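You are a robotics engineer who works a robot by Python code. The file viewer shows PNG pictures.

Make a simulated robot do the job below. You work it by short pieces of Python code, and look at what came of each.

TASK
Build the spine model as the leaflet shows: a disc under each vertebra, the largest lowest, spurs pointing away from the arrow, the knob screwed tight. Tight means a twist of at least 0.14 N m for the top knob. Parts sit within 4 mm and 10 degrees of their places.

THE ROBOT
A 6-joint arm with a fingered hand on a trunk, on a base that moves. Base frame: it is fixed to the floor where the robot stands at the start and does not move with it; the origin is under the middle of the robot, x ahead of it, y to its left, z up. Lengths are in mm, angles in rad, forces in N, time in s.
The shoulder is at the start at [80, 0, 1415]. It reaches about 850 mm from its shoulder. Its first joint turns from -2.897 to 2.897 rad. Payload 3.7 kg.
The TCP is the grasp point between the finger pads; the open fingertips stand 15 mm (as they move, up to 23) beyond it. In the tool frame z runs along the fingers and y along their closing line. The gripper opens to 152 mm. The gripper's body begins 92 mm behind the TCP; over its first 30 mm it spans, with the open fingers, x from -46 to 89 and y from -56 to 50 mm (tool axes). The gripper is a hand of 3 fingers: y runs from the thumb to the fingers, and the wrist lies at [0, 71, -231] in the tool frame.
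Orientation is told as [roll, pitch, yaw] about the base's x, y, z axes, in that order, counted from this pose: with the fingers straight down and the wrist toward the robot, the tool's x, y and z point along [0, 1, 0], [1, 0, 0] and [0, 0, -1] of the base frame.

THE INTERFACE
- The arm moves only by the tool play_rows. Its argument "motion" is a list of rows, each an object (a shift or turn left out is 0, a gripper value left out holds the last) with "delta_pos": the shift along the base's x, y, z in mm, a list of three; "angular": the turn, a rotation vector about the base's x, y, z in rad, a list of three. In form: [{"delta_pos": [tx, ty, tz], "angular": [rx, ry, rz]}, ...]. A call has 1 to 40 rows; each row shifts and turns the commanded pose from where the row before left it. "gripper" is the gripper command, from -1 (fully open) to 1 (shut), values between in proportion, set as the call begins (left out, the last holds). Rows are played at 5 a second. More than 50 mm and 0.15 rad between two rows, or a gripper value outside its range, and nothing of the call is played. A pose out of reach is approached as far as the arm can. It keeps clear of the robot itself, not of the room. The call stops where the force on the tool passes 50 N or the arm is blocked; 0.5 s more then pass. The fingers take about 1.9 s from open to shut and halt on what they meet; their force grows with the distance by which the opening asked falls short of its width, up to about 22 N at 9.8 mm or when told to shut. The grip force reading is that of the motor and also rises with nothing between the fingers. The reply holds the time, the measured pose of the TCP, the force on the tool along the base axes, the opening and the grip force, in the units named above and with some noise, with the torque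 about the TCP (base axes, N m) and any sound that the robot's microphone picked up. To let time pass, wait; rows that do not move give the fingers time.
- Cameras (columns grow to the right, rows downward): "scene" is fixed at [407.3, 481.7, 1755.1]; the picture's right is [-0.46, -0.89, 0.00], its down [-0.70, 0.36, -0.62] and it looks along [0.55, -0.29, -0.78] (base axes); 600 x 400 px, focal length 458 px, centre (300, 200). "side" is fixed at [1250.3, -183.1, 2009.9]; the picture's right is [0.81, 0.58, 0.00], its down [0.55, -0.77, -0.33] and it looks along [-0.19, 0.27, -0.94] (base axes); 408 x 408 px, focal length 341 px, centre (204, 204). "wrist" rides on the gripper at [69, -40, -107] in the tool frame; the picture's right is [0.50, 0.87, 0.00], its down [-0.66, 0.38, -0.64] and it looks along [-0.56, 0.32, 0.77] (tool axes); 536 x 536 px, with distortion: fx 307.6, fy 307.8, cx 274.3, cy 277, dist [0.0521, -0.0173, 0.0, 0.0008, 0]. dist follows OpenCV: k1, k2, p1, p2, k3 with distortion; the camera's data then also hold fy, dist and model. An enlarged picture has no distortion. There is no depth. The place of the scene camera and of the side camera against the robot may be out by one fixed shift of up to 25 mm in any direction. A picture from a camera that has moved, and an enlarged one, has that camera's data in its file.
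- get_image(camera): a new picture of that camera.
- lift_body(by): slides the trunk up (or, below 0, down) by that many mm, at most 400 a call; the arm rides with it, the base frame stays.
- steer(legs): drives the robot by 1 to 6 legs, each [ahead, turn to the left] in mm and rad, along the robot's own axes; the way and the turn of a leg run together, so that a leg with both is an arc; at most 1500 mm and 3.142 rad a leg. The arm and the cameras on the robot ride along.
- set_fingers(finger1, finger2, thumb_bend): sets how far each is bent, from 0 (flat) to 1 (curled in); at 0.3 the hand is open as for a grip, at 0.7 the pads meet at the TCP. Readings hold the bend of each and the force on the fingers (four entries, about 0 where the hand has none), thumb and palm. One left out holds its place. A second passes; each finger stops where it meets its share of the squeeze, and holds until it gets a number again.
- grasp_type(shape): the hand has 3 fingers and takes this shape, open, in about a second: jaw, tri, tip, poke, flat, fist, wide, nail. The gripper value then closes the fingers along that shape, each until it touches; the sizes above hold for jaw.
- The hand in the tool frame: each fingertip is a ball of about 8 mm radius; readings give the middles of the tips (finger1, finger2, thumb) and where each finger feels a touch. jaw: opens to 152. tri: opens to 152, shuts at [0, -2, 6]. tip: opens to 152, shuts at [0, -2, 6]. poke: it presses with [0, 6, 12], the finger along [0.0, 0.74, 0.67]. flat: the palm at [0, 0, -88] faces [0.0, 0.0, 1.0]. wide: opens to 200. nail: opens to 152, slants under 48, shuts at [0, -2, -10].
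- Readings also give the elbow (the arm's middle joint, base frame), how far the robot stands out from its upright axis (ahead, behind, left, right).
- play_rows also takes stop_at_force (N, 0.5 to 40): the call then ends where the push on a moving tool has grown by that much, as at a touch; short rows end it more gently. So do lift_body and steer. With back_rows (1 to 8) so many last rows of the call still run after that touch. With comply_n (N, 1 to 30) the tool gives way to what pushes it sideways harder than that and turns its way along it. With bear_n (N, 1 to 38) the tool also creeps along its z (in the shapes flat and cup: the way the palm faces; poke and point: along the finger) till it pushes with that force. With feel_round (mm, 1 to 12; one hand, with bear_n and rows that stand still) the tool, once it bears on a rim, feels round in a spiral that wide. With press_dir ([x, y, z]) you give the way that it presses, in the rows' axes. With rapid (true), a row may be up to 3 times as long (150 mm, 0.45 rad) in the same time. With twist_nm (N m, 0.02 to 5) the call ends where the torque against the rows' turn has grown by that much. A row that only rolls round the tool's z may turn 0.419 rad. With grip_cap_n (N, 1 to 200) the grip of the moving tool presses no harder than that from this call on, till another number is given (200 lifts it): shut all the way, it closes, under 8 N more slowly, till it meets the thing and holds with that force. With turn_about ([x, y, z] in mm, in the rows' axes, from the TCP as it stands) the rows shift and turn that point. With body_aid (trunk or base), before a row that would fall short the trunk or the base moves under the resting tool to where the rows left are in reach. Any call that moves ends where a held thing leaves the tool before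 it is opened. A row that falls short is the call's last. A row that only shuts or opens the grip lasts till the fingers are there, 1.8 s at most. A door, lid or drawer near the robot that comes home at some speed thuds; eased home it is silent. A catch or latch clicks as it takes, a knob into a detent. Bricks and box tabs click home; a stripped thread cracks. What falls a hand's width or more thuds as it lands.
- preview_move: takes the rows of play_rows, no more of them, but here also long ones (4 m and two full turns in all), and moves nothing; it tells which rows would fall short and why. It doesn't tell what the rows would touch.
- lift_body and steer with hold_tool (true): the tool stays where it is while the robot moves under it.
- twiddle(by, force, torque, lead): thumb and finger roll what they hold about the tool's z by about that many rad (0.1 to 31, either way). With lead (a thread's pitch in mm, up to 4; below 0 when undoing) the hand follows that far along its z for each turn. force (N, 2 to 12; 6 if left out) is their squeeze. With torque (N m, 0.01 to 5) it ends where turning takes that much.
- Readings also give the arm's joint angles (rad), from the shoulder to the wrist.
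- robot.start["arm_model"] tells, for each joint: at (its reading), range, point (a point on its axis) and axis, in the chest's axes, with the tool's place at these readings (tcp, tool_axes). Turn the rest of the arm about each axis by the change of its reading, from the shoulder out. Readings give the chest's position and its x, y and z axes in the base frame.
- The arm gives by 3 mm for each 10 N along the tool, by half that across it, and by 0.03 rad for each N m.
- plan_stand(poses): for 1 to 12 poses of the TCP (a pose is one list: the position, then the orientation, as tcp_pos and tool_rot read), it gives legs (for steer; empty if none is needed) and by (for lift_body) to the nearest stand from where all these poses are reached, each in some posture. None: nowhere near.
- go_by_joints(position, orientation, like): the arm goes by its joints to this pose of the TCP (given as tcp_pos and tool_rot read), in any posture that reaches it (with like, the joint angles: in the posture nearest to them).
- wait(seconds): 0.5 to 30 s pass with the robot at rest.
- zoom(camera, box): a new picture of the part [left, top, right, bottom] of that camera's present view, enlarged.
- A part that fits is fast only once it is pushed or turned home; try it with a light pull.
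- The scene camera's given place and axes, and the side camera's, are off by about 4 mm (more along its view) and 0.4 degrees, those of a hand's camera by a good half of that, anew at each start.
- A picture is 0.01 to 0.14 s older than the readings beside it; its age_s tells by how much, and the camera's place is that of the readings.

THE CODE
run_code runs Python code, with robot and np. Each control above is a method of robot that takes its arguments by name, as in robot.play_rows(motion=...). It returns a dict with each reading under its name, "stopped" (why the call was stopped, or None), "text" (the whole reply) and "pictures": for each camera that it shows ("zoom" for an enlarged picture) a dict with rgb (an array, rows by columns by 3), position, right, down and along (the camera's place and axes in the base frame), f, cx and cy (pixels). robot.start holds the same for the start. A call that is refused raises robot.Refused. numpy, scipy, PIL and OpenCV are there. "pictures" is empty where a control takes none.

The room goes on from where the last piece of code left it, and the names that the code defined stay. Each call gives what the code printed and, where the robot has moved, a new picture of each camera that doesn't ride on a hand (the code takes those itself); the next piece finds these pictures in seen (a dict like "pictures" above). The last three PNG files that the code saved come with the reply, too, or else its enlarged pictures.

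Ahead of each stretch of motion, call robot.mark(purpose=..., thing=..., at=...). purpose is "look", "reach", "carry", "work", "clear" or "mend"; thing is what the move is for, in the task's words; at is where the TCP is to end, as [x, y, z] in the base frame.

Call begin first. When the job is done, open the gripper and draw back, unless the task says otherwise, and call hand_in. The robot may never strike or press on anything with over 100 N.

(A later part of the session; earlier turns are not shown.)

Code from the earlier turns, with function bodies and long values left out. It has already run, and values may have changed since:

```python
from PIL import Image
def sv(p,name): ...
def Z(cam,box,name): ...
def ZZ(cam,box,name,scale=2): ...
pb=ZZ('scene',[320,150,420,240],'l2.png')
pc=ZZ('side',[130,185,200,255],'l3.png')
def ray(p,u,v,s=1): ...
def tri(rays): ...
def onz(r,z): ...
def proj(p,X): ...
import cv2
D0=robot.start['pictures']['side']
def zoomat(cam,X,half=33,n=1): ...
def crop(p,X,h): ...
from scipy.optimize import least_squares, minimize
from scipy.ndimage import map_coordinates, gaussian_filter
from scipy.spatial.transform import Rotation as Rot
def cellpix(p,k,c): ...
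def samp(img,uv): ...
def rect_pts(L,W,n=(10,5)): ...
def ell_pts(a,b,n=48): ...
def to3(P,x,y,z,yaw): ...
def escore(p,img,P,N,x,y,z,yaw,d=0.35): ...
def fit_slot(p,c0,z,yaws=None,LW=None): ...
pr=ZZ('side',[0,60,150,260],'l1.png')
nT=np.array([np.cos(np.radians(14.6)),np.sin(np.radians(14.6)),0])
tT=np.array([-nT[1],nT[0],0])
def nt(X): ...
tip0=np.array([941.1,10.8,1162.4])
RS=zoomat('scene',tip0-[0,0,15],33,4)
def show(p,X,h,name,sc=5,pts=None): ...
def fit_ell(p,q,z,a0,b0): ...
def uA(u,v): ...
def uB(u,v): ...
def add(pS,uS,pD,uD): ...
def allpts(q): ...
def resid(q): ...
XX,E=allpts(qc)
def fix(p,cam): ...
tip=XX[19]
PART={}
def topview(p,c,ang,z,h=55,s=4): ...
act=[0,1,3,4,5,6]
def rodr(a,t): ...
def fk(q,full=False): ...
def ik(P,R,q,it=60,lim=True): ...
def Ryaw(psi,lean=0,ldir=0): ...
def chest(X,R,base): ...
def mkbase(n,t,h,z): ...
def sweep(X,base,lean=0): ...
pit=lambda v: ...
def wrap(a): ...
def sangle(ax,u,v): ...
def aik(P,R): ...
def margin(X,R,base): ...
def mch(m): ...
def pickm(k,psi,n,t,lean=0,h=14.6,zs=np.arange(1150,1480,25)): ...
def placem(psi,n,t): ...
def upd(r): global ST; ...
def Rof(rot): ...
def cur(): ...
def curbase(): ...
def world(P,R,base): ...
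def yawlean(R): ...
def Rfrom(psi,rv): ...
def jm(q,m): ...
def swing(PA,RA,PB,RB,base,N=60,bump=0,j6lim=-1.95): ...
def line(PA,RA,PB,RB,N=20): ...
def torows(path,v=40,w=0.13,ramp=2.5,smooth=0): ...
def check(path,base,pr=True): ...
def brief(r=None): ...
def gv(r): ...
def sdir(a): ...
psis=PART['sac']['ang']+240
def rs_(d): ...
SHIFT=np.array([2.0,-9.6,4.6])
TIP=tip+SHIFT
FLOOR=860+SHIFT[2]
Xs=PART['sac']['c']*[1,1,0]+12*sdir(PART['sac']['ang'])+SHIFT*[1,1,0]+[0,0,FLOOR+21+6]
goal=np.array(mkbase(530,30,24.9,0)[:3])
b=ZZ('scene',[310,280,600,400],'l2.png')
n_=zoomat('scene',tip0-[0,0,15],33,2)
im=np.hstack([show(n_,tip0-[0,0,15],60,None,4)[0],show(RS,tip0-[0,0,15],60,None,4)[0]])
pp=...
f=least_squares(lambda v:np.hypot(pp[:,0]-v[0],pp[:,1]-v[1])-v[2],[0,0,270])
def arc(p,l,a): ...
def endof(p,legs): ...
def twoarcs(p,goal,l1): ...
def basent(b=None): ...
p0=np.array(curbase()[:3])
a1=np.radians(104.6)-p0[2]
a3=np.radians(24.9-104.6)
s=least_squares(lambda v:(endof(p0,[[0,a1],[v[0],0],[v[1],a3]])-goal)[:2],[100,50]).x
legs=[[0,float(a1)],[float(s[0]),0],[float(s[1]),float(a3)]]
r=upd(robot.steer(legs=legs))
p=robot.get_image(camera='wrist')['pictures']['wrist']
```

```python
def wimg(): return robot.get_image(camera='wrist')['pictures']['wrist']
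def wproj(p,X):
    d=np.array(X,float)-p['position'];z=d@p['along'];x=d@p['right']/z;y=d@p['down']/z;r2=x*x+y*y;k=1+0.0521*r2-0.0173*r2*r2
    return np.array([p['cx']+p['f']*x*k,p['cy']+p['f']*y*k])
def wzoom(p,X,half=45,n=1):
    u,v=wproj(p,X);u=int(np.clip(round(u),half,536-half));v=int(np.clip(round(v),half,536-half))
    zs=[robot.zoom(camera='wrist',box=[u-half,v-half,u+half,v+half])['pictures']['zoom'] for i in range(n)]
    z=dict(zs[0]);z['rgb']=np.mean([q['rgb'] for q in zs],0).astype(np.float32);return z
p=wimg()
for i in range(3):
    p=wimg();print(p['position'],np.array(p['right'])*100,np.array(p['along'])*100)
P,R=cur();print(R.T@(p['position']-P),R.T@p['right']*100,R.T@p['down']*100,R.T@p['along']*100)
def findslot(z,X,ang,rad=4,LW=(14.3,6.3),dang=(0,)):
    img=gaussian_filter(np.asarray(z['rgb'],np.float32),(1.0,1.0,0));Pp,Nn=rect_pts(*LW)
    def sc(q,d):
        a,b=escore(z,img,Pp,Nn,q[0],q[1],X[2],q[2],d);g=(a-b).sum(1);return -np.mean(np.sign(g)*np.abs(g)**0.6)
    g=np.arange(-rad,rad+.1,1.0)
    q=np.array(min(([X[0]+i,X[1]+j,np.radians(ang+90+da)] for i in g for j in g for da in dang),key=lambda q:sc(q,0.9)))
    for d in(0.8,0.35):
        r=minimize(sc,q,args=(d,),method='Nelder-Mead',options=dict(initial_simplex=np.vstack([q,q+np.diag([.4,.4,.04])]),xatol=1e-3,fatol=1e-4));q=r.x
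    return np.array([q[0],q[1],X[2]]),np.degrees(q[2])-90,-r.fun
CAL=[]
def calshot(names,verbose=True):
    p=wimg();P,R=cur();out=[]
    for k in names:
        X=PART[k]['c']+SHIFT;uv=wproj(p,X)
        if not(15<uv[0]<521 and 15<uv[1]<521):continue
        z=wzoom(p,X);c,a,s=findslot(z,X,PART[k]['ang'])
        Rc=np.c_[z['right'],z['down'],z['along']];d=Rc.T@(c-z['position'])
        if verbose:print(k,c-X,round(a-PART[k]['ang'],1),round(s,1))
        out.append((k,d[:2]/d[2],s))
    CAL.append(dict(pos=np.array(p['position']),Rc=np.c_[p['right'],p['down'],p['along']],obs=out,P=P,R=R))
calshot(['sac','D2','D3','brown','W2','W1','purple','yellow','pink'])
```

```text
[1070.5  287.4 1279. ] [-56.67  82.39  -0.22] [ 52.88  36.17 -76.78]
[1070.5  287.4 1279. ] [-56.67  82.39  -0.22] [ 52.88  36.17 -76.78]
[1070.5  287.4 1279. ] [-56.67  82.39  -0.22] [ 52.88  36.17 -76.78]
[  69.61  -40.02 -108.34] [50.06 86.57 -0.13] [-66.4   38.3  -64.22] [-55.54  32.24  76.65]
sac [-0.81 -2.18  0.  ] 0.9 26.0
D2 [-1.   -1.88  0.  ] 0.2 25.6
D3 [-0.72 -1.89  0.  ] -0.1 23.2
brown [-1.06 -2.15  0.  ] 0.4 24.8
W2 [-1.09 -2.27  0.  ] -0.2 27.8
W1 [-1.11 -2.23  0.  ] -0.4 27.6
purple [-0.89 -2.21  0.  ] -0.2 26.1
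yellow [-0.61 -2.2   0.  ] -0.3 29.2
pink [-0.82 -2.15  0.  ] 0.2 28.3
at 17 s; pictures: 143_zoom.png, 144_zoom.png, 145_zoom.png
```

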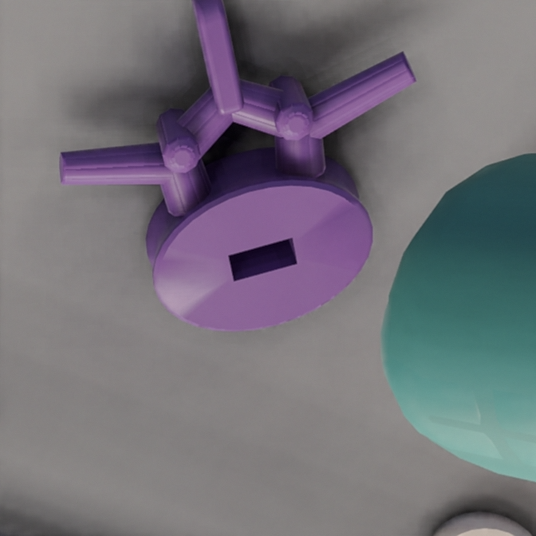

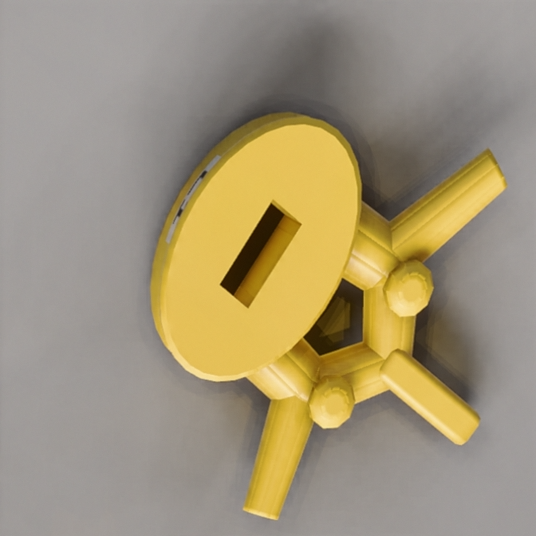

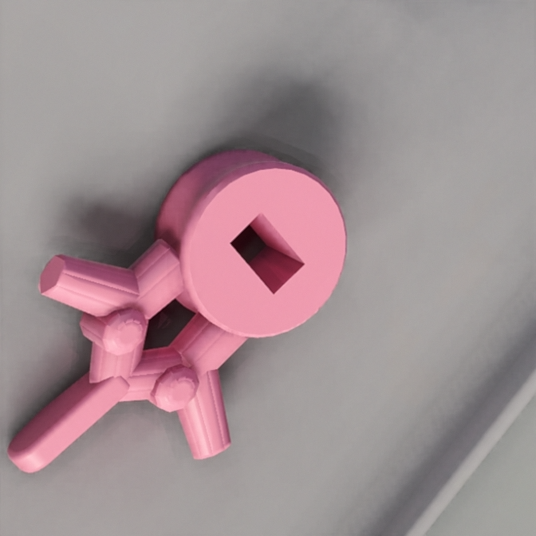

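```python
def at_h(z): b=curbase();return (b[0],b[1],b[2],z)
SHIFT=np.array([1.3,-11.3,4.6])
def gpose(k,c=0,h=10):
    return (PART[k]['c']+SHIFT)*[1,1,0]+c*sdir(PART[k]['ang'])+[0,0,FLOOR+h+6]
Xs=gpose('sac',12,21);print(Xs)
for z in range(1150,1260,10):
    m,q=margin(Xs,Ryaw(psis),at_h(z));print(z,round(m,3),q[act])
zt=1215;dz=zt-curbase()[3]
PB=Xs+[0,0,42-dz];path=line(*cur(),PB,Ryaw(psis));assert check(path,curbase())>0.02
robot.mark(purpose='reach',thing='sacrum',at=Xs.round().tolist())
upd(robot.play_rows(motion=torows(path)));brief()
upd(robot.lift_body(by=float(dz)));brief()
calshot(['sac','brown','W2','purple'])
sv(wimg(),'w.png')
```

```text
[1152.36  287.39  891.6 ]
1150 0.034 [ 0.19  1.25  0.64 -0.74 -1.97 -1.59]
1160 0.051 [ 0.19  1.23  0.63 -0.74 -1.96 -1.57]
1170 0.068 [ 0.19  1.22  0.62 -0.73 -1.94 -1.55]
1180 0.088 [ 0.19  1.21  0.6  -0.72 -1.92 -1.53]
1190 0.089 [ 0.19  1.2   0.58 -0.72 -1.9  -1.52]
1200 0.076 [ 0.19  1.2   0.56 -0.71 -1.88 -1.49]
1210 0.063 [ 0.19  1.2   0.53 -0.7  -1.85 -1.47]
1220 0.047 [ 0.19  1.2   0.49 -0.7  -1.82 -1.45]
1230 0.03 [ 0.19  1.2   0.44 -0.69 -1.79 -1.42]
1240 0.011 [ 0.19  1.22  0.36 -0.68 -1.74 -1.38]
1250 -0.009 [ 0.19  1.26  0.24 -0.68 -1.67 -1.32]
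margin min 0.059 end 0.074, max joint step 0.01, max lean 0.2, zmin 1170 q end [ 0.19  1.22  0.61 -0.73 -1.93 -1.55]
t 18.4 stop None tcp [1151.1  289.1 1187.5] psi 90.8 lean [-0.12  0.17] F [0.3, -0.2, -0.7] w 75.9 gf 0.1 ff [0.0, 0.0, 0.0, 0.0, 0.1, 0.0] q [0.182, 1.213, 0.0, 0.627, -0.731, -1.944, -1.553] chest [506.3, 165.6, 1468.9]
t 21.8 stop None tcp [1151.3  289.   935.4] psi 90.8 lean [-0.12  0.06] F [1.1, 0.0, 0.1] w 75.9 gf 0.0 ff [0.2, 0.0, 0.0, 0.0, 0.0, 0.0] q [0.182, 1.218, 0.0, 0.623, -0.731, -1.944, -1.553] chest [506.8, 165.4, 1214.6]
sac [-0.15 -1.83  0.  ] 0.8 29.0
brown [-1.34 -2.21  0.  ] 0.0 36.2
W2 [-0.87 -2.69  0.  ] -0.5 31.7
purple [ 0.12 -2.75  0.  ] -0.7 13.2
at 22 s; pictures: scene, side, w.png
```

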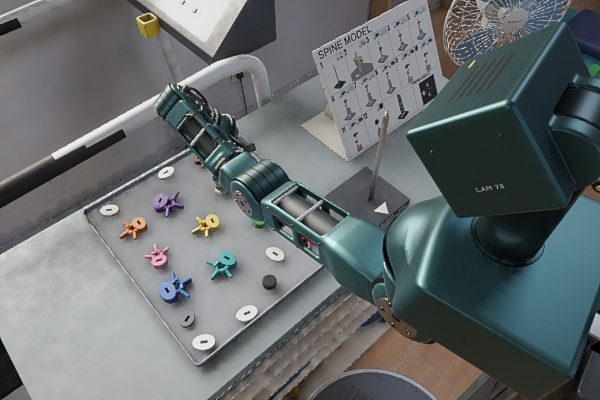

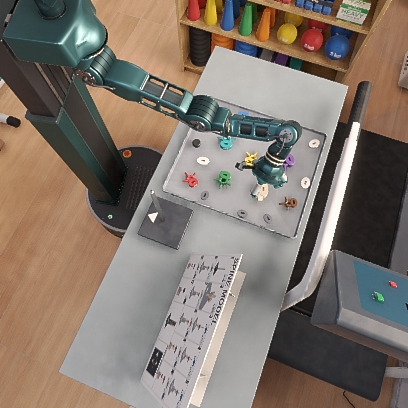

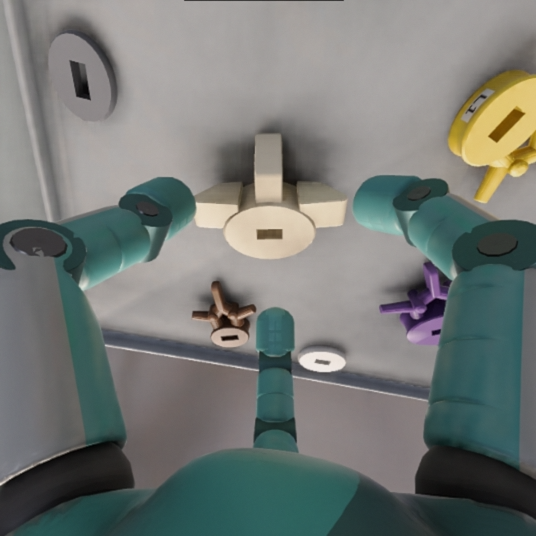

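```python
calshot(['D3','yellow'])
Xg=Xs+[-0.15,-1.8,0]
path=line(*cur(),Xg,Ryaw(psis+0.4));check(path,curbase())
rows=torows(path,v=10,ramp=1.5);print(len(rows))
r=upd(robot.play_rows(motion=rows,stop_at_force=4));brief();print(cur()[0]-Xg)
sv(wimg(),'w0.png')
if r['stopped'] is None:
    r=upd(robot.play_rows(motion=[dict(delta_pos=[0,0,0])],gripper=gv(22),grip_cap_n=8));print(r['text'])
    sv(wimg(),'w.png')
```

```text
D3 [-0.14 -0.68  0.  ] -0.4 26.7
yellow [ 0.93 -2.08  0.  ] -0.3 26.5
margin min 0.064 end 0.069, max joint step 0.01, max lean 0.1, zmin 892 q end [ 0.19  1.18  0.54 -0.7  -1.84 -1.48]
6
t 24.0 stop None tcp [1152.6  286.5  890.1] psi 90.8 lean [-0.12  0.28] F [0.1, 0.8, 0.7] w 75.9 gf 0.0 ff [0.0, 0.0, 0.0, 0.0, 0.0, 0.1] q [0.185, 1.196, 0.0, 0.504, -0.702, -1.836, -1.459] chest [506.9, 165.4, 1214.6]
[ 0.39  0.91 -1.5 ]
t: 25.2
tcp_pos: [1153.3, 287.6, 889.4]
tool_rot: [0.003, 0.002, 1.585]
wrist_force: [0.6, -0.6, -0.6]
mean force: [-0.12, -0.21, 0.16]
ft_torque: [0.01, 0.04, -0.01]
grip_width: 46.7
gripper_force: 8.1
shape: jaw
bend: [0.61, 0.57, 0.58]
finger forces: [4.7, 8.7, 0.0, 0.1, 4.0, 0.0]
fingertips: [[24.1, 14.6, 5.4], [-28.7, 17.6, 6.3], [0.5, -28.3, 4.3]]
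touch: [[17.6, 17.2, 4.7], [-24.2, 12.6, 7.0], [-5.2, -25.4, 4.8]]
joint angles: [0.185, 1.192, 0.0, 0.508, -0.702, -1.836, -1.459]
elbow: [896.2, 287.3, 1121.5]
joints allow a turn about the tool's z of: [0.0, -1.571]
trunk travel left (down, up): [-576.0, 264.0]
robot x, y, heading: [508.2, 162.7, 0.456]
stands out: [716.0, 268.0, 304.0, 304.0]
chest position: [507.1, 165.5, 1214.6]
chest axes: [[0.8985, 0.4389, -0.0002], [-0.4389, 0.8985, 0.0001], [0.0002, 0.0, 1.0]]
at 25 s; pictures: scene, side, w0.png, w.png
```

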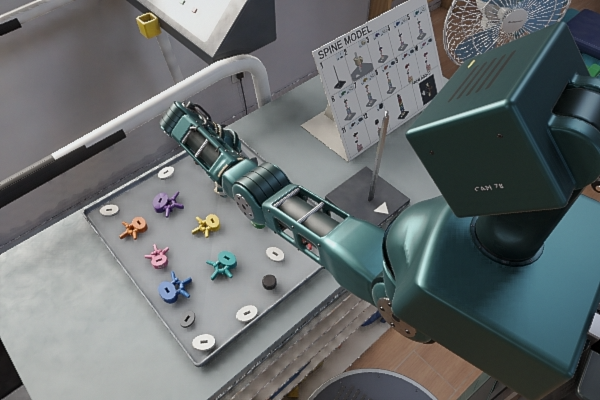

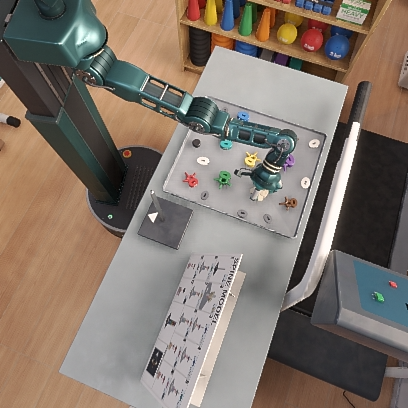

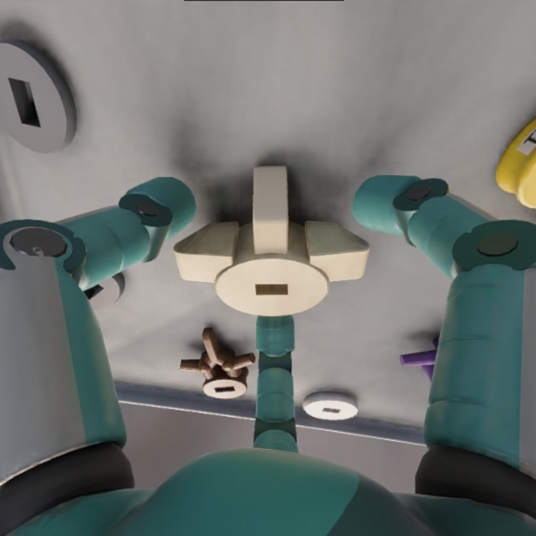

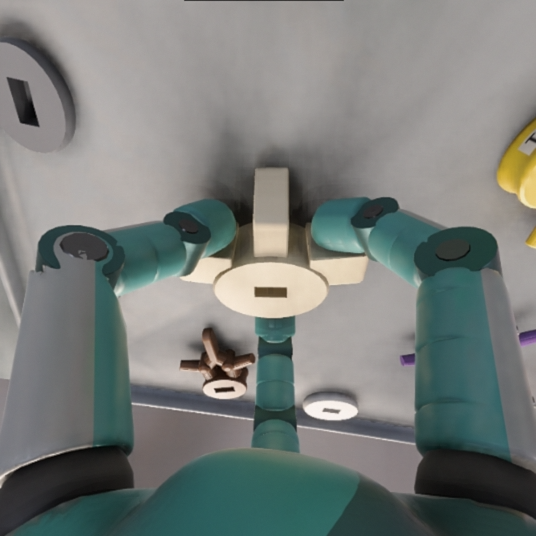

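```python
def edges(z,img,Pw,Nw,rng=1.2,step=0.05,pol=0):
    """strongest colour step along each normal; offsets in mm and strengths"""
    t=np.arange(-rng,rng+1e-9,step)
    v=samp(img,proj(z,Pw[:,None,:]+t[None,:,None]*Nw[:,None,:]))
    d=v[:,2:]-v[:,:-2]
    g=np.linalg.norm(d,axis=2) if pol==0 else np.maximum(pol*d.sum(2)/1.732,0)
    g=g*(1-0.3*(t[1:-1]/rng)**2)
    i=g.argmax(1).clip(1,g.shape[1]-2);a,b,c=[g[np.arange(len(g)),i+j] for j in(-1,0,1)]
    off=t[1:-1][i]+step*np.clip(0.5*(a-c)/(a-2*b+c-1e-9),-1,1)
    return off,b/(2*step)
def model(shape):
    Pr,Nr=rect_pts(shape[2],shape[3],(16,8));Pe,Ne=ell_pts(shape[0],shape[1],96)
    return np.c_[np.vstack([Pr,Pe]),np.zeros(144)],np.c_[np.vstack([Nr,Ne]),np.zeros(144)]
def Rpart(ang,rv=(0,0)): return Rot.from_rotvec([rv[0],rv[1],0]).as_matrix()@rodr([0,0,1],np.radians(ang-90))  # x long axis, y toward spur
def fitpart(z,c,ang,shape,free,rv=(0,0),rngs=(1.0,0.6,0.4,0.3),name=None):
    img=gaussian_filter(np.asarray(z['rgb'],np.float32),(1.0,1.0,0))
    x=np.r_[c,ang,np.degrees(rv[:2]),shape].astype(float);free=list(free)
    def pts(x):
        Pm,Nm=model(x[6:10]);R=Rpart(x[3],np.radians(x[4:6]));return Pm@R.T+x[:3],Nm@R.T
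    for rng in rngs:
        Pw,Nw=pts(x);off,g=edges(z,img,Pw,Nw,rng,rng/20)
        uv=proj(z,Pw+off[:,None]*Nw);Tn=np.cross(Nw,Rpart(x[3],np.radians(x[4:6]))[:,2]);tu=proj(z,Pw+0.1*Tn)-proj(z,Pw);nu=np.c_[-tu[:,1],tu[:,0]];nu/=np.linalg.norm(nu,axis=1)[:,None]
        mmpx=np.linalg.norm(x[:3]-z['position'])/z['f'];w=np.sqrt(np.clip(g/np.percentile(g,60),0,1))
        def f(v):
            y=x.copy();y[free]=v;return ((proj(z,pts(y)[0])-uv)*nu).sum(1)*mmpx*w
        s=least_squares(f,x[free],loss='cauchy',f_scale=0.06);x[free]=s.x
    if name:
        im=np.asarray(z['rgb']).clip(0,255).astype(np.uint8);im=cv2.resize(im,None,fx=2,fy=2,interpolation=cv2.INTER_CUBIC)
        for q in proj(z,pts(x)[0]):cv2.circle(im,(int(q[0]*2),int(q[1]*2)),1,(255,0,0),-1)
        Image.fromarray(im).save(name)
    return x,np.median(np.abs(s.fun)),(np.abs(s.fun)<0.1).mean()
p=wimg();X=PART['sac']['c']+SHIFT
z0=wzoom(p,X,75,3);c,a,s=findslot(z0,X,PART['sac']['ang'],rad=6);print(c-X,a,s)
x0,e,fr=fitpart(z0,c,a,[24.5,17.2,14.3,6.3],[0,1,3,6,7,8,9],name='a.png');print(x0,e,fr)
x1,e,fr=fitpart(z0,x0[:3],x0[3],[*x0[6:8],14.3,6.3],[0,1,2,3,4,5,6,7]);print(x1,e,fr)
robot.mark(purpose='carry',thing='sacrum',at=(TIP+[9,2,-25]).round().tolist())
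upd(robot.lift_body(by=262));brief()
p=wimg();dX=p['position']-z0['position']
z1=wzoom(p,x0[:3]+dX,75,3)
x2,e,fr=fitpart(z1,x0[:3]+dX,x0[3],x0[6:],[0,1,2,3,4,5],name='b.png');print(x2[:3]-dX-x0[:3],x2[3:6],e,fr)
```

```text
[ 0.51 -1.75  0.  ] -150.12689750210785 30.82376480102539
[1163.14  291.75  896.62 -150.63    0.      0.     24.65   16.56   14.45    6.34] 0.011448917958547388 0.9722222222222222
[1162.37  291.22  897.65 -148.74    0.61    1.36   24.4    16.62   14.3     6.3 ] 0.008938422892620947 0.9861111111111112
t 29.3 stop None tcp [1153.   288.  1150.2] psi 91.3 lean [-0.    0.17] F [0.2, 0.4, -0.6] w 46.6 gf 7.6 ff [4.5, 8.5, 0.0, 0.0, 3.9, 0.1] q [0.183, 1.185, 0.0, 0.524, -0.702, -1.836, -1.47] chest [507.3, 164.7, 1476.0]
[-0.04  1.    0.14] [-148.87    0.75    1.46] 0.009853112761584489 0.9722222222222222
at 29 s; pictures: scene, side, a.png, b.png
```

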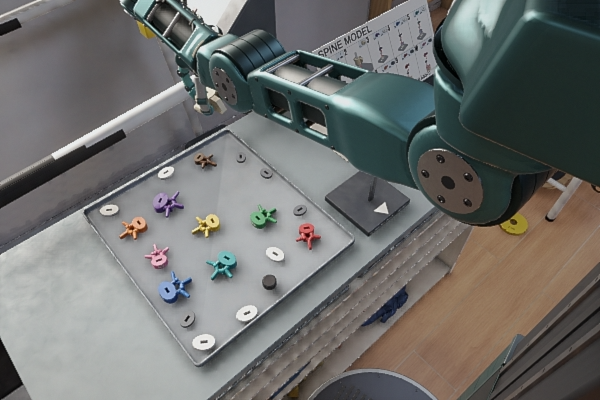

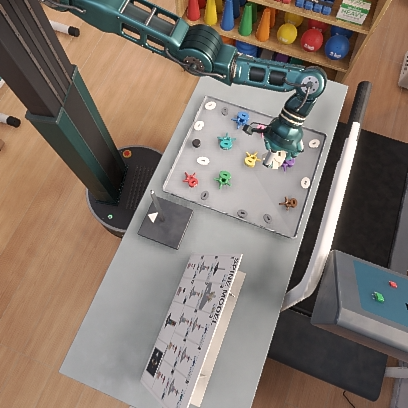

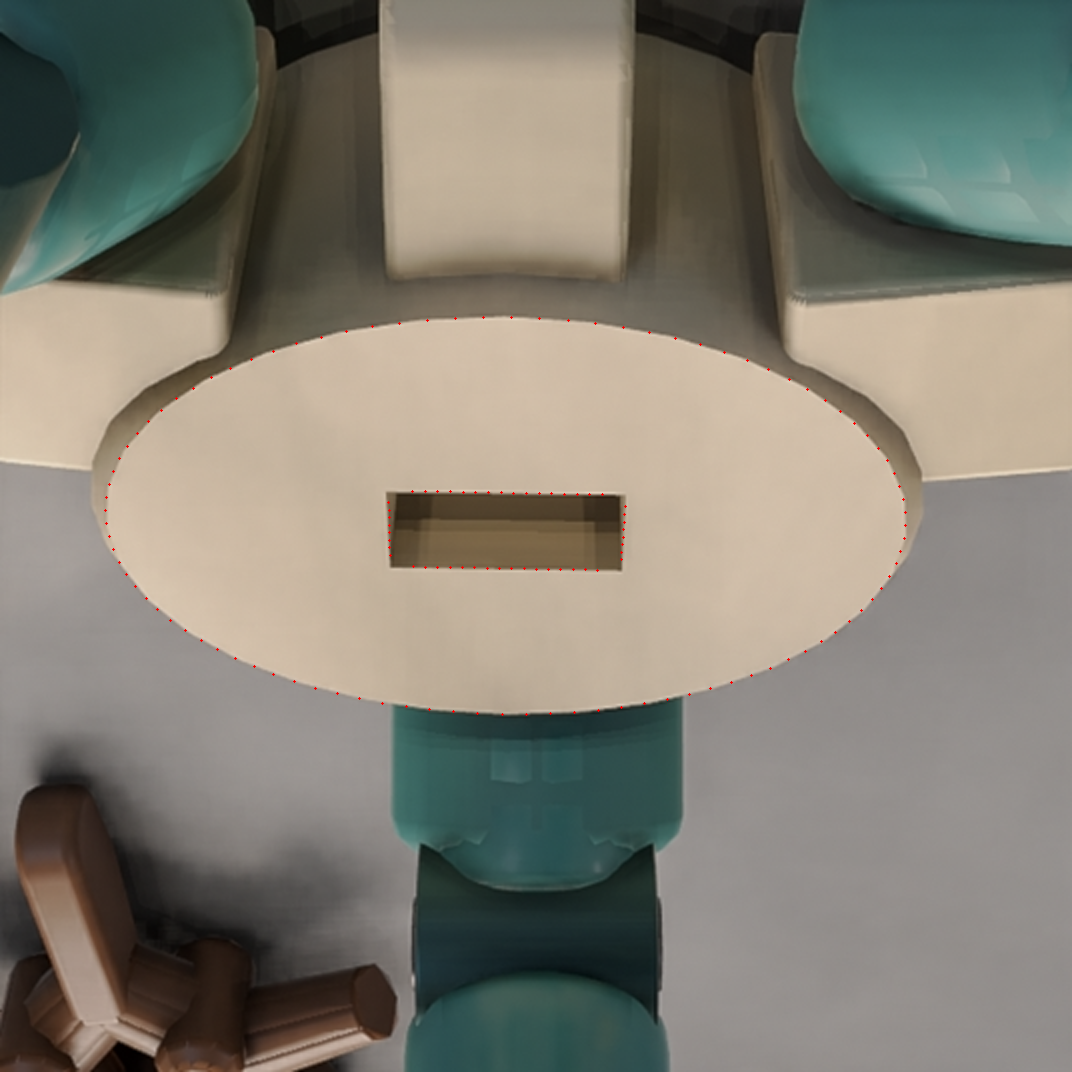

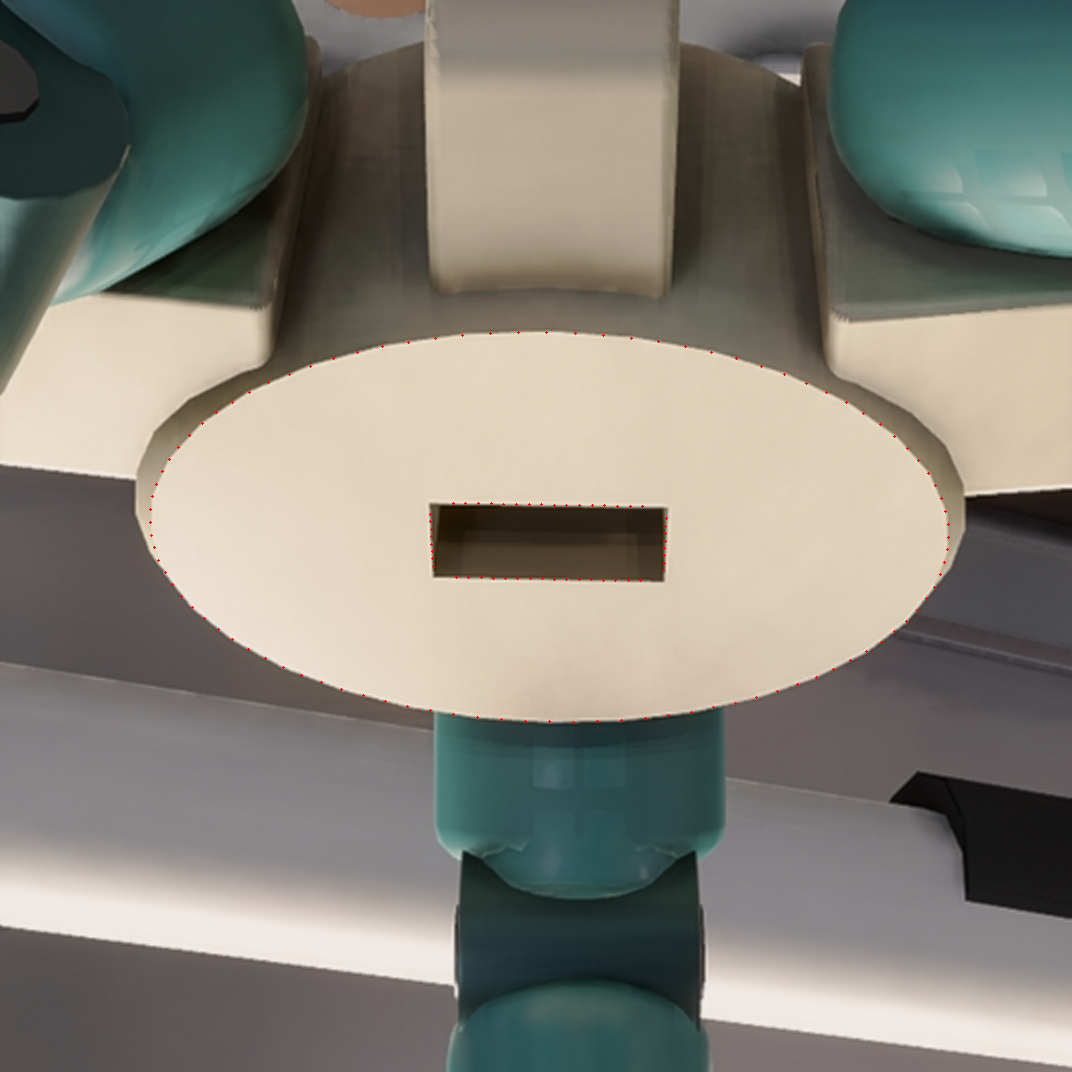

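```python
CAMT=np.array([69.,-40,-107]);CAMR=None
# tool pose as the wrist picture tells it
Rn=np.c_[[0.5,np.sqrt(3)/2,0],[0,0,0],[0,0,0]];al=np.array([-0.5567,0.3214,0.766]);al/=np.linalg.norm(al);Rn[:,2]=al;Rn[:,1]=np.cross(al,Rn[:,0]);CAMR=Rn;print(CAMR*100)
def toolof(p):
    Rc=np.c_[p['right'],p['down'],p['along']];U,_,Vt=np.linalg.svd(Rc@CAMR.T);R=U@Vt
    return np.array(p['position'])-R@CAMT,R
P,R=toolof(z1);print(P,cur()[0],np.degrees(Rot.from_matrix(R@cur()[1].T).as_rotvec()))
def inhand(z,x):
    P,R=toolof(z);return dict(c=R.T@(x[:3]-P),R=R.T@Rpart(x[3],np.radians(x[4:6])),shape=x[6:10].copy())
H=inhand(z1,x2);H['h']=32;print(H)
SIG=14.45
def toolfor(H,X,ang=None):
    """tool pose that puts the held part's top centre at X, level, facing ang"""
    R=Rpart(SIG if ang is None else ang)@H['R'].T;return X-R@H['c'],R
TIP=tip+SHIFT
b0=curbase()
for L in range(190,260,10):
    e=endof(b0[:3],[[-L,0]]);bb=(*e,b0[3])
    print(L,basent(bb),[round(float(margin(*toolfor(H,TIP+[0,0,dz]),bb)[0]),3) for dz in(70,36,0,-30,-55)])
```

```text
[[ 50.   -66.34 -55.67]
 [ 86.6   38.3   32.14]
 [  0.   -64.28  76.6 ]]
[1150.89  287.18 1150.49] [1153.   288.  1150.2] [ 0.   -0.08 -0.01]
{'c': array([-12.41,   5.19,  -6.98]), 'R': array([[ 0.5 ,  0.87, -0.02],
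       [ 0.87, -0.5 , -0.01],
       [-0.02, -0.01, -1.  ]]), 'shape': array([24.65, 16.56, 14.45,  6.34]), 'h': 32}
190 [346.21  -6.16  26.03] [-0.014, 0.036, 0.099, 0.161, 0.22]
200 [336.4   -8.14  26.03] [0.02, 0.071, 0.136, 0.201, 0.17]
210 [326.6  -10.13  26.03] [0.058, 0.11, 0.178, 0.156, 0.1]
220 [316.8  -12.11  26.03] [0.1, 0.155, 0.139, 0.086, 0.03]
230 [307.   -14.09  26.03] [0.132, 0.111, 0.067, 0.014, -0.041]
240 [297.2  -16.07  26.03] [0.059, 0.037, -0.006, -0.058, -0.112]
250 [287.4  -18.06  26.03] [-0.016, -0.037, -0.08, -0.131, -0.185]
at 29 s; pictures: none, as the robot has not moved
```

```python
FD3=[np.array([np.cos(np.radians(a)),np.sin(np.radians(a)),0]) for a in(30,150,-90)]
def handspheres(r=40,held=None):
    S=[]
    for d in FD3:
        S+=[(*(d*r+[0,0,4]),11),(*(d*(r+5)+[0,0,-15]),13),(*(d*(r+65)/2+[0,0,-32]),14),(*(d*68+[0,0,-48]),15),(*(d*55+[0,0,-75]),15)]
    S+=[(0,0,-120,56),(69,-40,-107,25),(0,25,-175,50),(0,71,-231,62)]
    if held is not None:
        h=held
        for m in([0,0,-h['h']/2,26],[0,42,-h['h']/2,18],[-30,22,-8,12],[30,22,-8,12]) if h['h']>10 else([0,0,-4,23],):
            S.append((*(h['c']+h['R']@np.array(m[:3])),m[3]))
    return np.array(S)
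def segd(X,A,B):
    t=np.clip((X-A)@(B-A)/((B-A)@(B-A)),0,1);return np.linalg.norm(X-A-t[:,None]*(B-A),axis=1)
STACK=[877+4.6]
def clear(path,base,r=40,held=None,pr=True):
    S=handspheres(r,held);out=dict(rod=1e9,leaf=1e9,rail=1e9,floor=1e9,stack=1e9)
    for P,R in path:
        X=S[:,:3]@R.T+P;rad=S[:,3]
        q,_=aik(*chest(P,R,base));pt=fk(q,True)[3];el=world(pt[2],np.eye(3),base)[0];wr=world(pt[4],np.eye(3),base)[0];sh=world(pt[1],np.eye(3),base)[0]
        A=np.array([el+(wr-el)*s for s in np.linspace(0,1,6)]+[sh+(el-sh)*s for s in np.linspace(0,1,6)]);X=np.vstack([X,A]);rad=np.r_[rad,[65]*12]
        out['rod']=min(out['rod'],(segd(X,TIP*[1,1,0]+[0,0,860],TIP-[0,0,3])-rad-4).min())
        if STACK[0]>900: out['stack']=min(out['stack'],(segd(X,TIP*[1,1,0]+[0,0,860]+20*nT,TIP*[1,1,0]+[0,0,STACK[0]-40]+20*nT)-rad-48).min())
        for s in np.linspace(0,1,8):
            a=np.array([1090,-38,865])*(1-s)+np.array([1233,8,1131])*s
            out['leaf']=min(out['leaf'],(segd(X,a,a-420*tT)-rad).min())
        out['rail']=min(out['rail'],(segd(X,1415*nT-150*tT+[0,0,1014],1415*nT+500*tT+[0,0,1014])-rad-24).min())
        out['floor']=min(out['floor'],(X[:,2]-rad-FLOOR).min())
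    if pr:print({k:round(float(v)) for k,v in out.items() if v<1e8})
    return out
upd(robot.steer(legs=[[-216,0]]));brief();print(basent())
PB,RB=toolfor(H,TIP+[0,0,32+30]-25*nT+25*tT)
path=swing(*cur(),PB,RB,curbase(),N=90,bump=0);check(path,curbase());clear(path,curbase(),30,H)
for P,R in path[::8]:y,rv=yawlean(R);print(nt(P),round(np.degrees(y)),np.degrees(rv))
rows=torows(path);print(len(rows))
```

```text
t 31.2 stop None tcp [ 966.8  198.6 1149.4] psi 91.5 lean [-0.06  0.17] F [0.3, 1.0, -0.9] w 46.6 gf 7.5 ff [4.5, 8.4, 0.0, 0.1, 4.0, 0.0] q [0.183, 1.185, 0.0, 0.525, -0.703, -1.838, -1.471] chest [322.7, 75.4, 1477.6]
[331.29  -8.38  26.25]
margin min -0.055 end -0.055, max joint step 0.06, max lean 38.7, zmin 1149 q end [ 0.77  1.01  1.17  0.83 -2.06  1.99]
{'rod': 29, 'leaf': 169, 'rail': 341, 'floor': 250}
[ 985.62  -51.52 1149.35] 92 [-0.06  0.17  0.  ]
[ 990.56  -79.55 1154.46] 78 [ 0.69 -5.36  0.  ]
[1009.6  -107.79 1160.34] 66 [  1.57 -14.21   0.  ]
[1028.18 -132.12 1167.95] 52 [  2.18 -23.46   0.  ]
[1045.25 -149.58 1177.22] 32 [  2.15 -32.51   0.  ]
[1055.02 -156.51 1186.71] 5 [  0.86 -38.32   0.  ]
[1051.6  -152.62 1195.25] -26 [ -0.06 -37.15  -0.  ]
[1035.86 -147.08 1204.11] -51 [  1.52 -30.64   0.  ]
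[1010.59 -150.1  1211.56] -69 [  3.68 -22.68   0.  ]
[ 981.35 -164.23 1216.33] -82 [  4.35 -15.37   0.  ]
[ 949.17 -186.28 1218.34] -94 [ 3.48 -8.54  0.  ]
[ 904.38 -211.57 1217.53] -104 [1.34 0.2  0.  ]
32
at 31 s; pictures: scene, side
```

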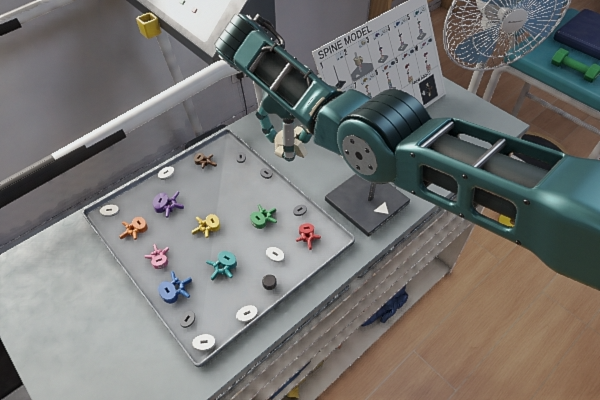

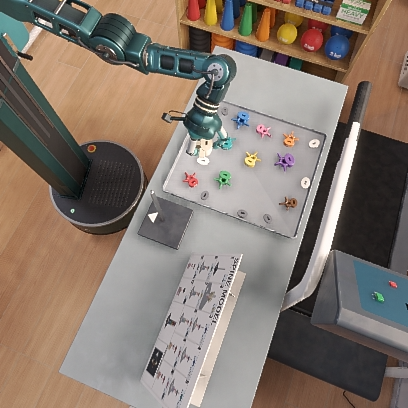

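```python
PB,RB=toolfor(H,TIP+[0,0,32+14])
path=swing(*cur(),PB,RB,curbase(),N=90,bump=22);m=check(path,curbase());cl=clear(path[:-6],curbase(),30,H)
rows=torows(path,w=0.14);print(len(rows));pv=robot.preview_move(motion=rows)['text'];print(pv)
assert m>0.03 and cl['rod']>5 and 'every row is in reach' in pv
upd(robot.play_rows(motion=rows));brief();print(cur()[0]-PB)
p=wimg();sv(p,'w.png')
zs=zoomat('scene',TIP-SHIFT+[0,0,25],33,3);show(zs,TIP-SHIFT+[0,0,25],180,'a.png',3);
```

```text
margin min 0.057 end 0.080, max joint step 0.06, max lean 36.6, zmin 1149 q end [ 0.78  1.12  0.86  0.77 -1.93  1.82]
{'rod': 18, 'leaf': 168, 'rail': 345, 'floor': 250}
30
every row is in reach
fingertips at the last pose, as now bent (base frame): [[969.0, -19.0, 1199.0], [918.0, -9.0, 1198.0], [958.0, 26.0, 1199.0]]
t 37.5 stop None tcp [ 951.7   -0.8 1203.8] psi -105.3 lean [1.15 1.17] F [0.2, 0.6, -1.2] w 46.1 gf 8.0 ff [4.5, 8.3, 0.0, 0.1, 4.0, 0.0] q [0.777, 1.127, 0.0, 0.852, 0.77, -1.927, 1.827] chest [318.9, 70.9, 1476.5]
[-3.53 -1.61  2.13]
at 37 s; pictures: scene, side, w.png, a.png
```

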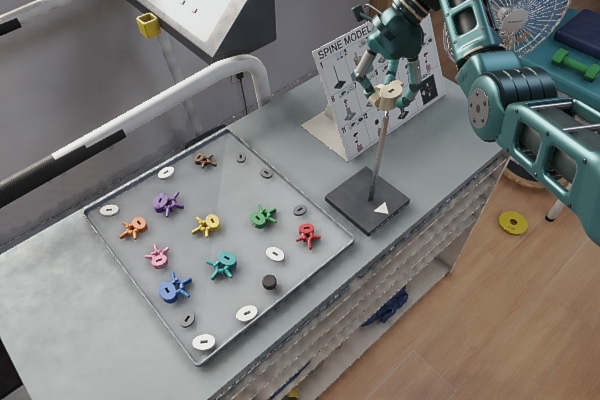

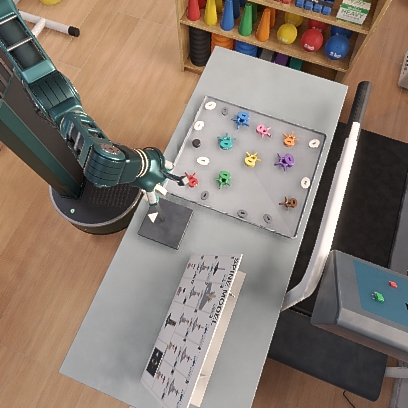

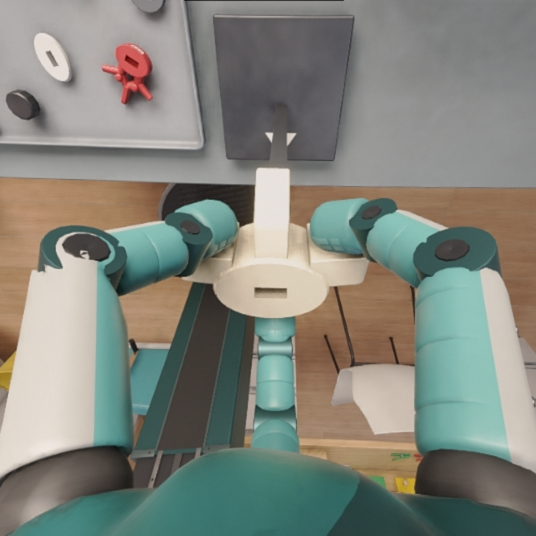

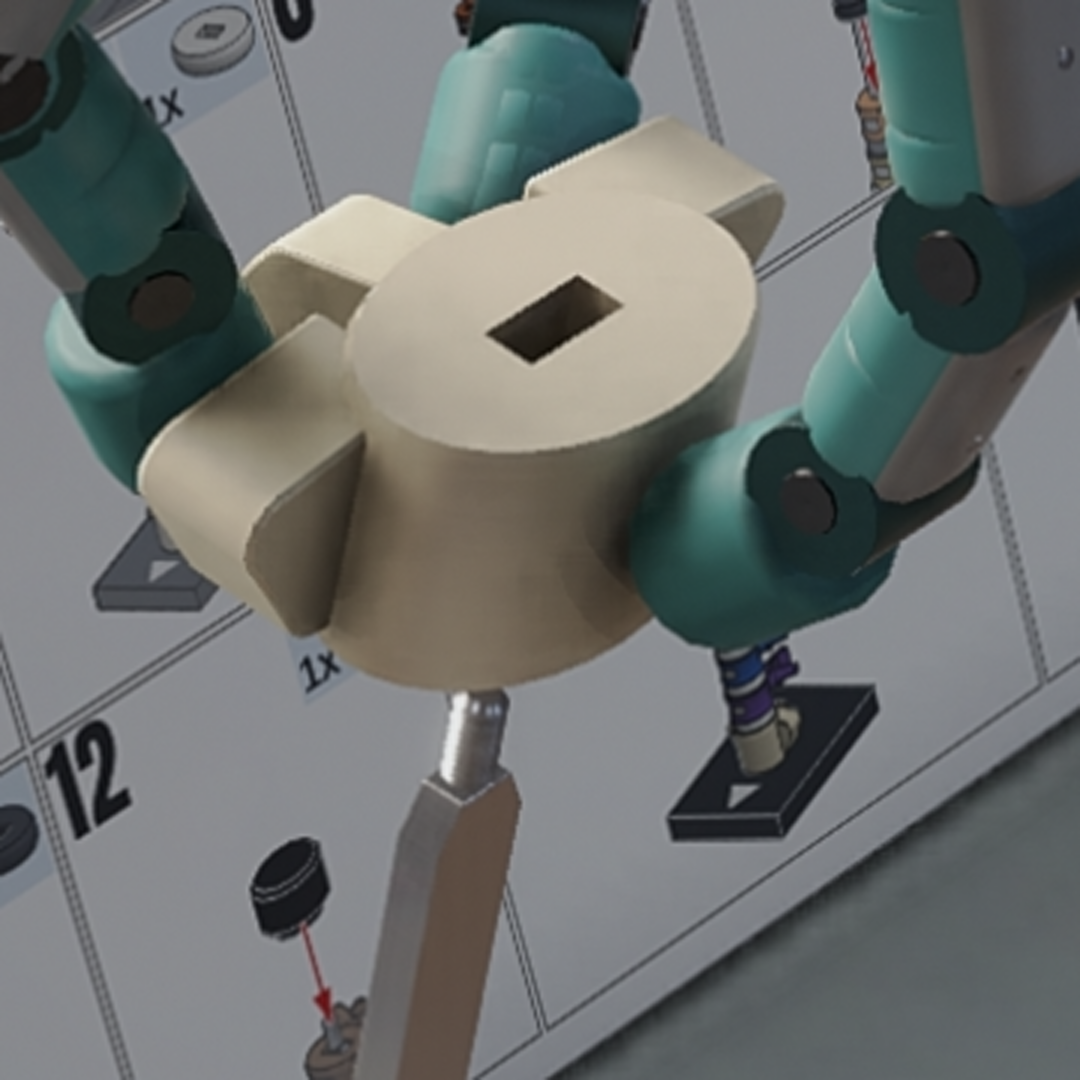

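```python
zsf=fix(zs,'scene')
p=wimg();P,R=toolof(p)
Rw=R@H['R'];cw=P+R@H['c']
def angrv(Rp):
    zz=Rp[:,2];ax=np.cross([0,0,1],zz);s=np.linalg.norm(ax);rv=ax/max(s,1e-12)*np.arcsin(s);Rv=Rot.from_rotvec(-rv).as_matrix()@Rp
    return np.degrees(np.arctan2(Rv[1,1],Rv[0,1])),rv[:2]
a,rv=angrv(Rw)
zw=wzoom(p,cw,75,3);xw,e,fr=fitpart(zw,cw,a,H['shape'],[0,1,2,3,4,5],rv=rv);print('wrist',nt(xw[:3]-TIP),xw[3:6],e,fr)
cm=xw[:3]-SHIFT
c,a2,s=findslot(zsf,cm,xw[3],rad=5);print(nt(c-tip),a2,s)
xs,e,fr=fitpart(zsf,c,a2,H['shape'],[0,1,3,4,5,6,7,8,9],name='a.png');print('scene',nt(xs[:3]-tip),xs[3:],e,fr)
zr=wzoom(p,TIP-[0,0,130],75,3);sv(zr,'b.png')
# rod edges in the fixed cameras
pbf=fix(pb,'scene');pcf=fix(pc,'side')
x,res=tri([ray(pbf,630,437,2),ray(pcf,369,431,2)]);print('foot fr',nt(x-tip),res[0])
for uv in((582,448),(598,459),(630,437)):print(nt(onz(ray(pbf,*uv,2),877.3)-tip))
for uv in((369,431),(387,438),(405,402)):print(nt(onz(ray(pcf,*uv,2),877.3)-tip))
```

```text
wrist [-2.95 -1.61 48.2 ] [14.15  0.22 -0.13] 0.012800177448661958 0.9791666666666666
[ 1.11 -1.33 48.2 ] 14.009858745199693 25.932334899902344
scene [ 1.12 -1.36 48.2 ] [16.15  3.44 -1.93 25.99 16.96 14.97  6.32] 0.013636788215858203 0.9791666666666666
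foot fr [  -2.95   -6.91 -281.32] [ 0.04  0.04 -0.  ]
[   3.2     5.97 -280.97]
[  -2.35    5.56 -280.97]
[  -3.07   -6.63 -280.97]
[  -2.92   -7.02 -280.97]
[   2.91   -7.09 -280.97]
[   3.51    5.05 -280.97]
at 37 s; pictures: a.png, b.png
```

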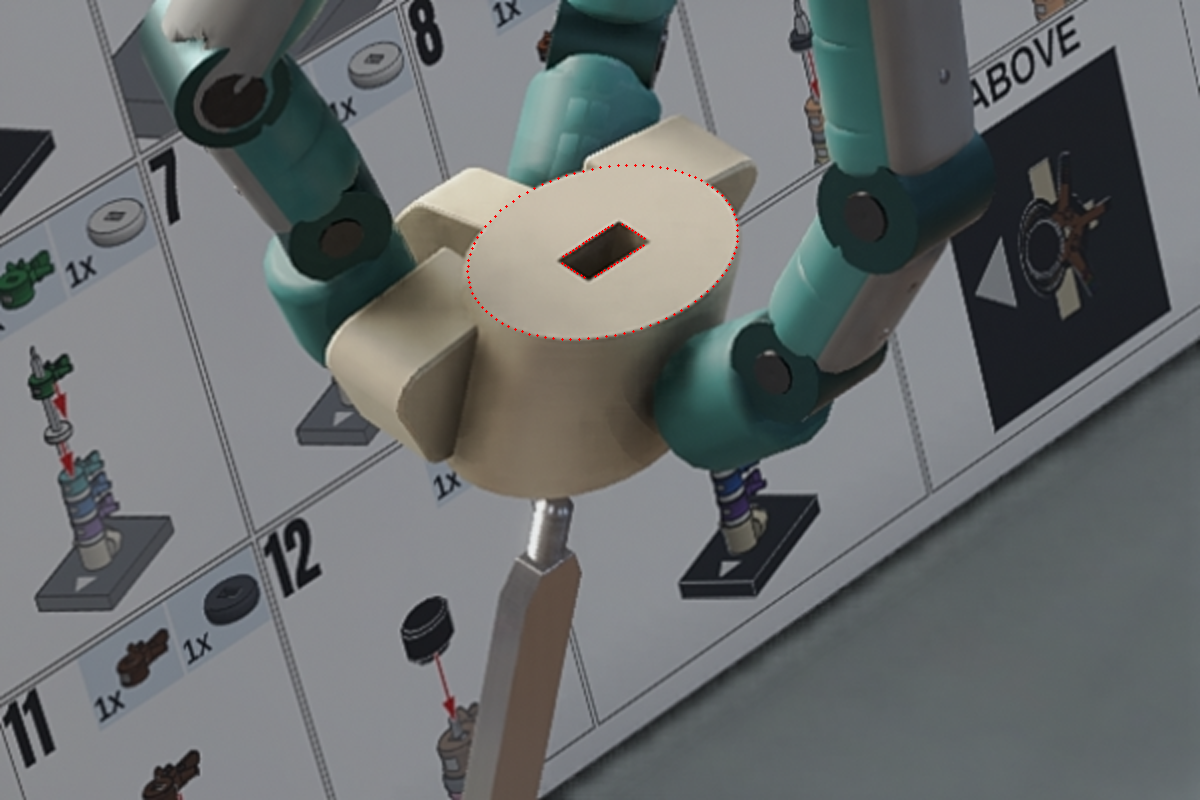

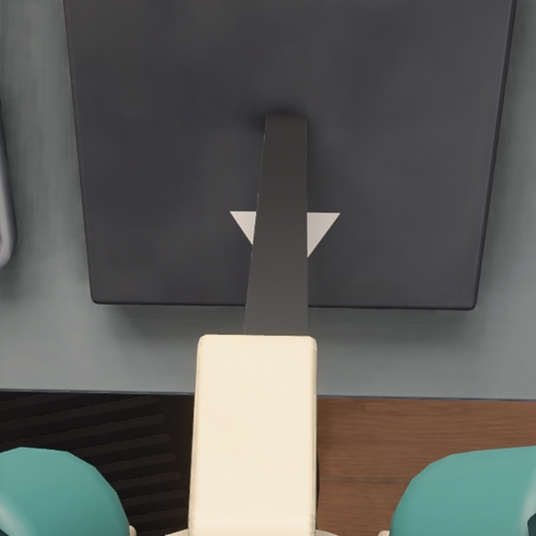

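```python
RODL,RODW=13.7,5.7
tipm=tip-0.25*tT+0.05*nT   # rod axis in the map
def partedges(z,x,rng=0.35):
    img=gaussian_filter(np.asarray(z['rgb'],np.float32),(1.0,1.0,0))
    Pm,Nm=model(x[6:10]);R=Rpart(x[3],np.radians(x[4:6]));Pw=Pm@R.T+x[:3];Nw=Nm@R.T
    off,g=edges(z,img,Pw,Nw,rng,rng/20);uv=proj(z,Pw+off[:,None]*Nw)
    tu=proj(z,Pw+0.1*np.cross(Nw,R[:,2]))-proj(z,Pw);nu=np.c_[-tu[:,1],tu[:,0]];nu/=np.linalg.norm(nu,axis=1)[:,None]
    return uv,nu,np.sqrt(np.clip(g/np.percentile(g,60),0,1))*np.linalg.norm(x[:3]-z['position'])/z['f']
def moved(z,d,rv):
    o=dict(z);R=Rot.from_rotvec(rv).as_matrix()
    for k in('right','down','along'):o[k]=R@z[k]
    o['position']=z['position']+d;return o
def rodsil(cam,depths):
    """the rod's two silhouette edges as seen from cam (map frame)"""
    v=(tipm-cam)*[1,1,0];v/=np.linalg.norm(v);w=np.array([-v[1],v[0],0]);a=sdir(SIG);b=sdir(SIG+90)
    cs=[i*RODW/2*a+j*RODL/2*b for i in(1,-1) for j in(1,-1)]
    an=[((tipm+c-cam)@w)/((tipm+c-cam)@v) for c in cs];Pp=[];Nn=[]
    for c,s in((cs[int(np.argmax(an))],1),(cs[int(np.argmin(an))],-1)):
        for d in depths:Pp.append(tipm+c-[0,0,d]);Nn.append(s*w)
    return np.array(Pp),np.array(Nn)
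img=gaussian_filter(zr['rgb'],(1.2,1.2,0))
zrm=moved(zr,-SHIFT+4*nT,[0,0,0])
dep=np.arange(105,270,8.)
Pr,Nr=rodsil(zrm['position'],dep);off,g=edges(zrm,img,Pr,Nr,3,0.1);print(np.c_[dep,off.reshape(2,-1).T,g.reshape(2,-1).T])
LM=[]
for k in('W3','red'):
    z=wzoom(p,PART[k]['c']+SHIFT);c,a,s=findslot(z,PART[k]['c']+SHIFT,PART[k]['ang'],rad=6);print(k,c-PART[k]['c']-SHIFT,a-PART[k]['ang'],s);LM.append((z,PART[k]['c'],proj(z,c)))
LM+= [(zr,XX[24]*[1,1,0]+[0,0,877.4],np.array([230,211.3])),(zr,XX[25]*[1,1,0]+[0,0,877.4],np.array([340.5,213]))]
for z,X,uv in LM[2:]:print(onz(ray(z,*uv),X[2]+SHIFT[2])-X-SHIFT)
```

```text
[[105.     2.43  -1.9   46.68  68.75]
 [113.     2.47  -1.99  30.85  54.77]
 [121.     2.51  -1.99  26.42  39.2 ]
 [129.     2.44  -2.08  22.57  29.45]
 [137.     2.59  -1.94  22.73  30.73]
 [145.     2.43  -2.08 181.05  28.85]
 [153.     2.47  -0.77 175.42 214.79]
 [161.     2.49  -2.14 175.67 204.68]
 [169.     2.52  -2.14 173.31 201.2 ]
 [177.     2.58  -2.45  19.97  28.74]
 [185.     2.6   -1.94  12.44  16.17]
 [193.     2.62  -1.96  11.01  18.75]
 [201.     2.65  -2.9   12.62   5.76]
 [209.     2.68  -2.7   11.82   6.72]
 [217.     2.72  -2.75  13.28   7.04]
 [225.     2.75  -2.83  12.65   5.97]
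 [233.     2.79  -2.65  13.14   7.39]
 [241.     2.82  -2.75   8.67   6.53]
 [249.     2.86  -2.88  14.13   6.33]
 [257.     2.9   -2.04  13.57  19.95]
 [265.     2.9   -2.44  13.91  17.7 ]]
W3 [-2.14 -4.63  0.  ] -0.10309688950630402 30.573518753051758
red [-2.19 -4.05  0.  ] 0.18454666177780155 21.329246520996094
[-2.01 -3.17  0.  ]
[-2.16 -3.32  0.  ]
at 37 s; pictures: 189_zoom.png, 190_zoom.png
```

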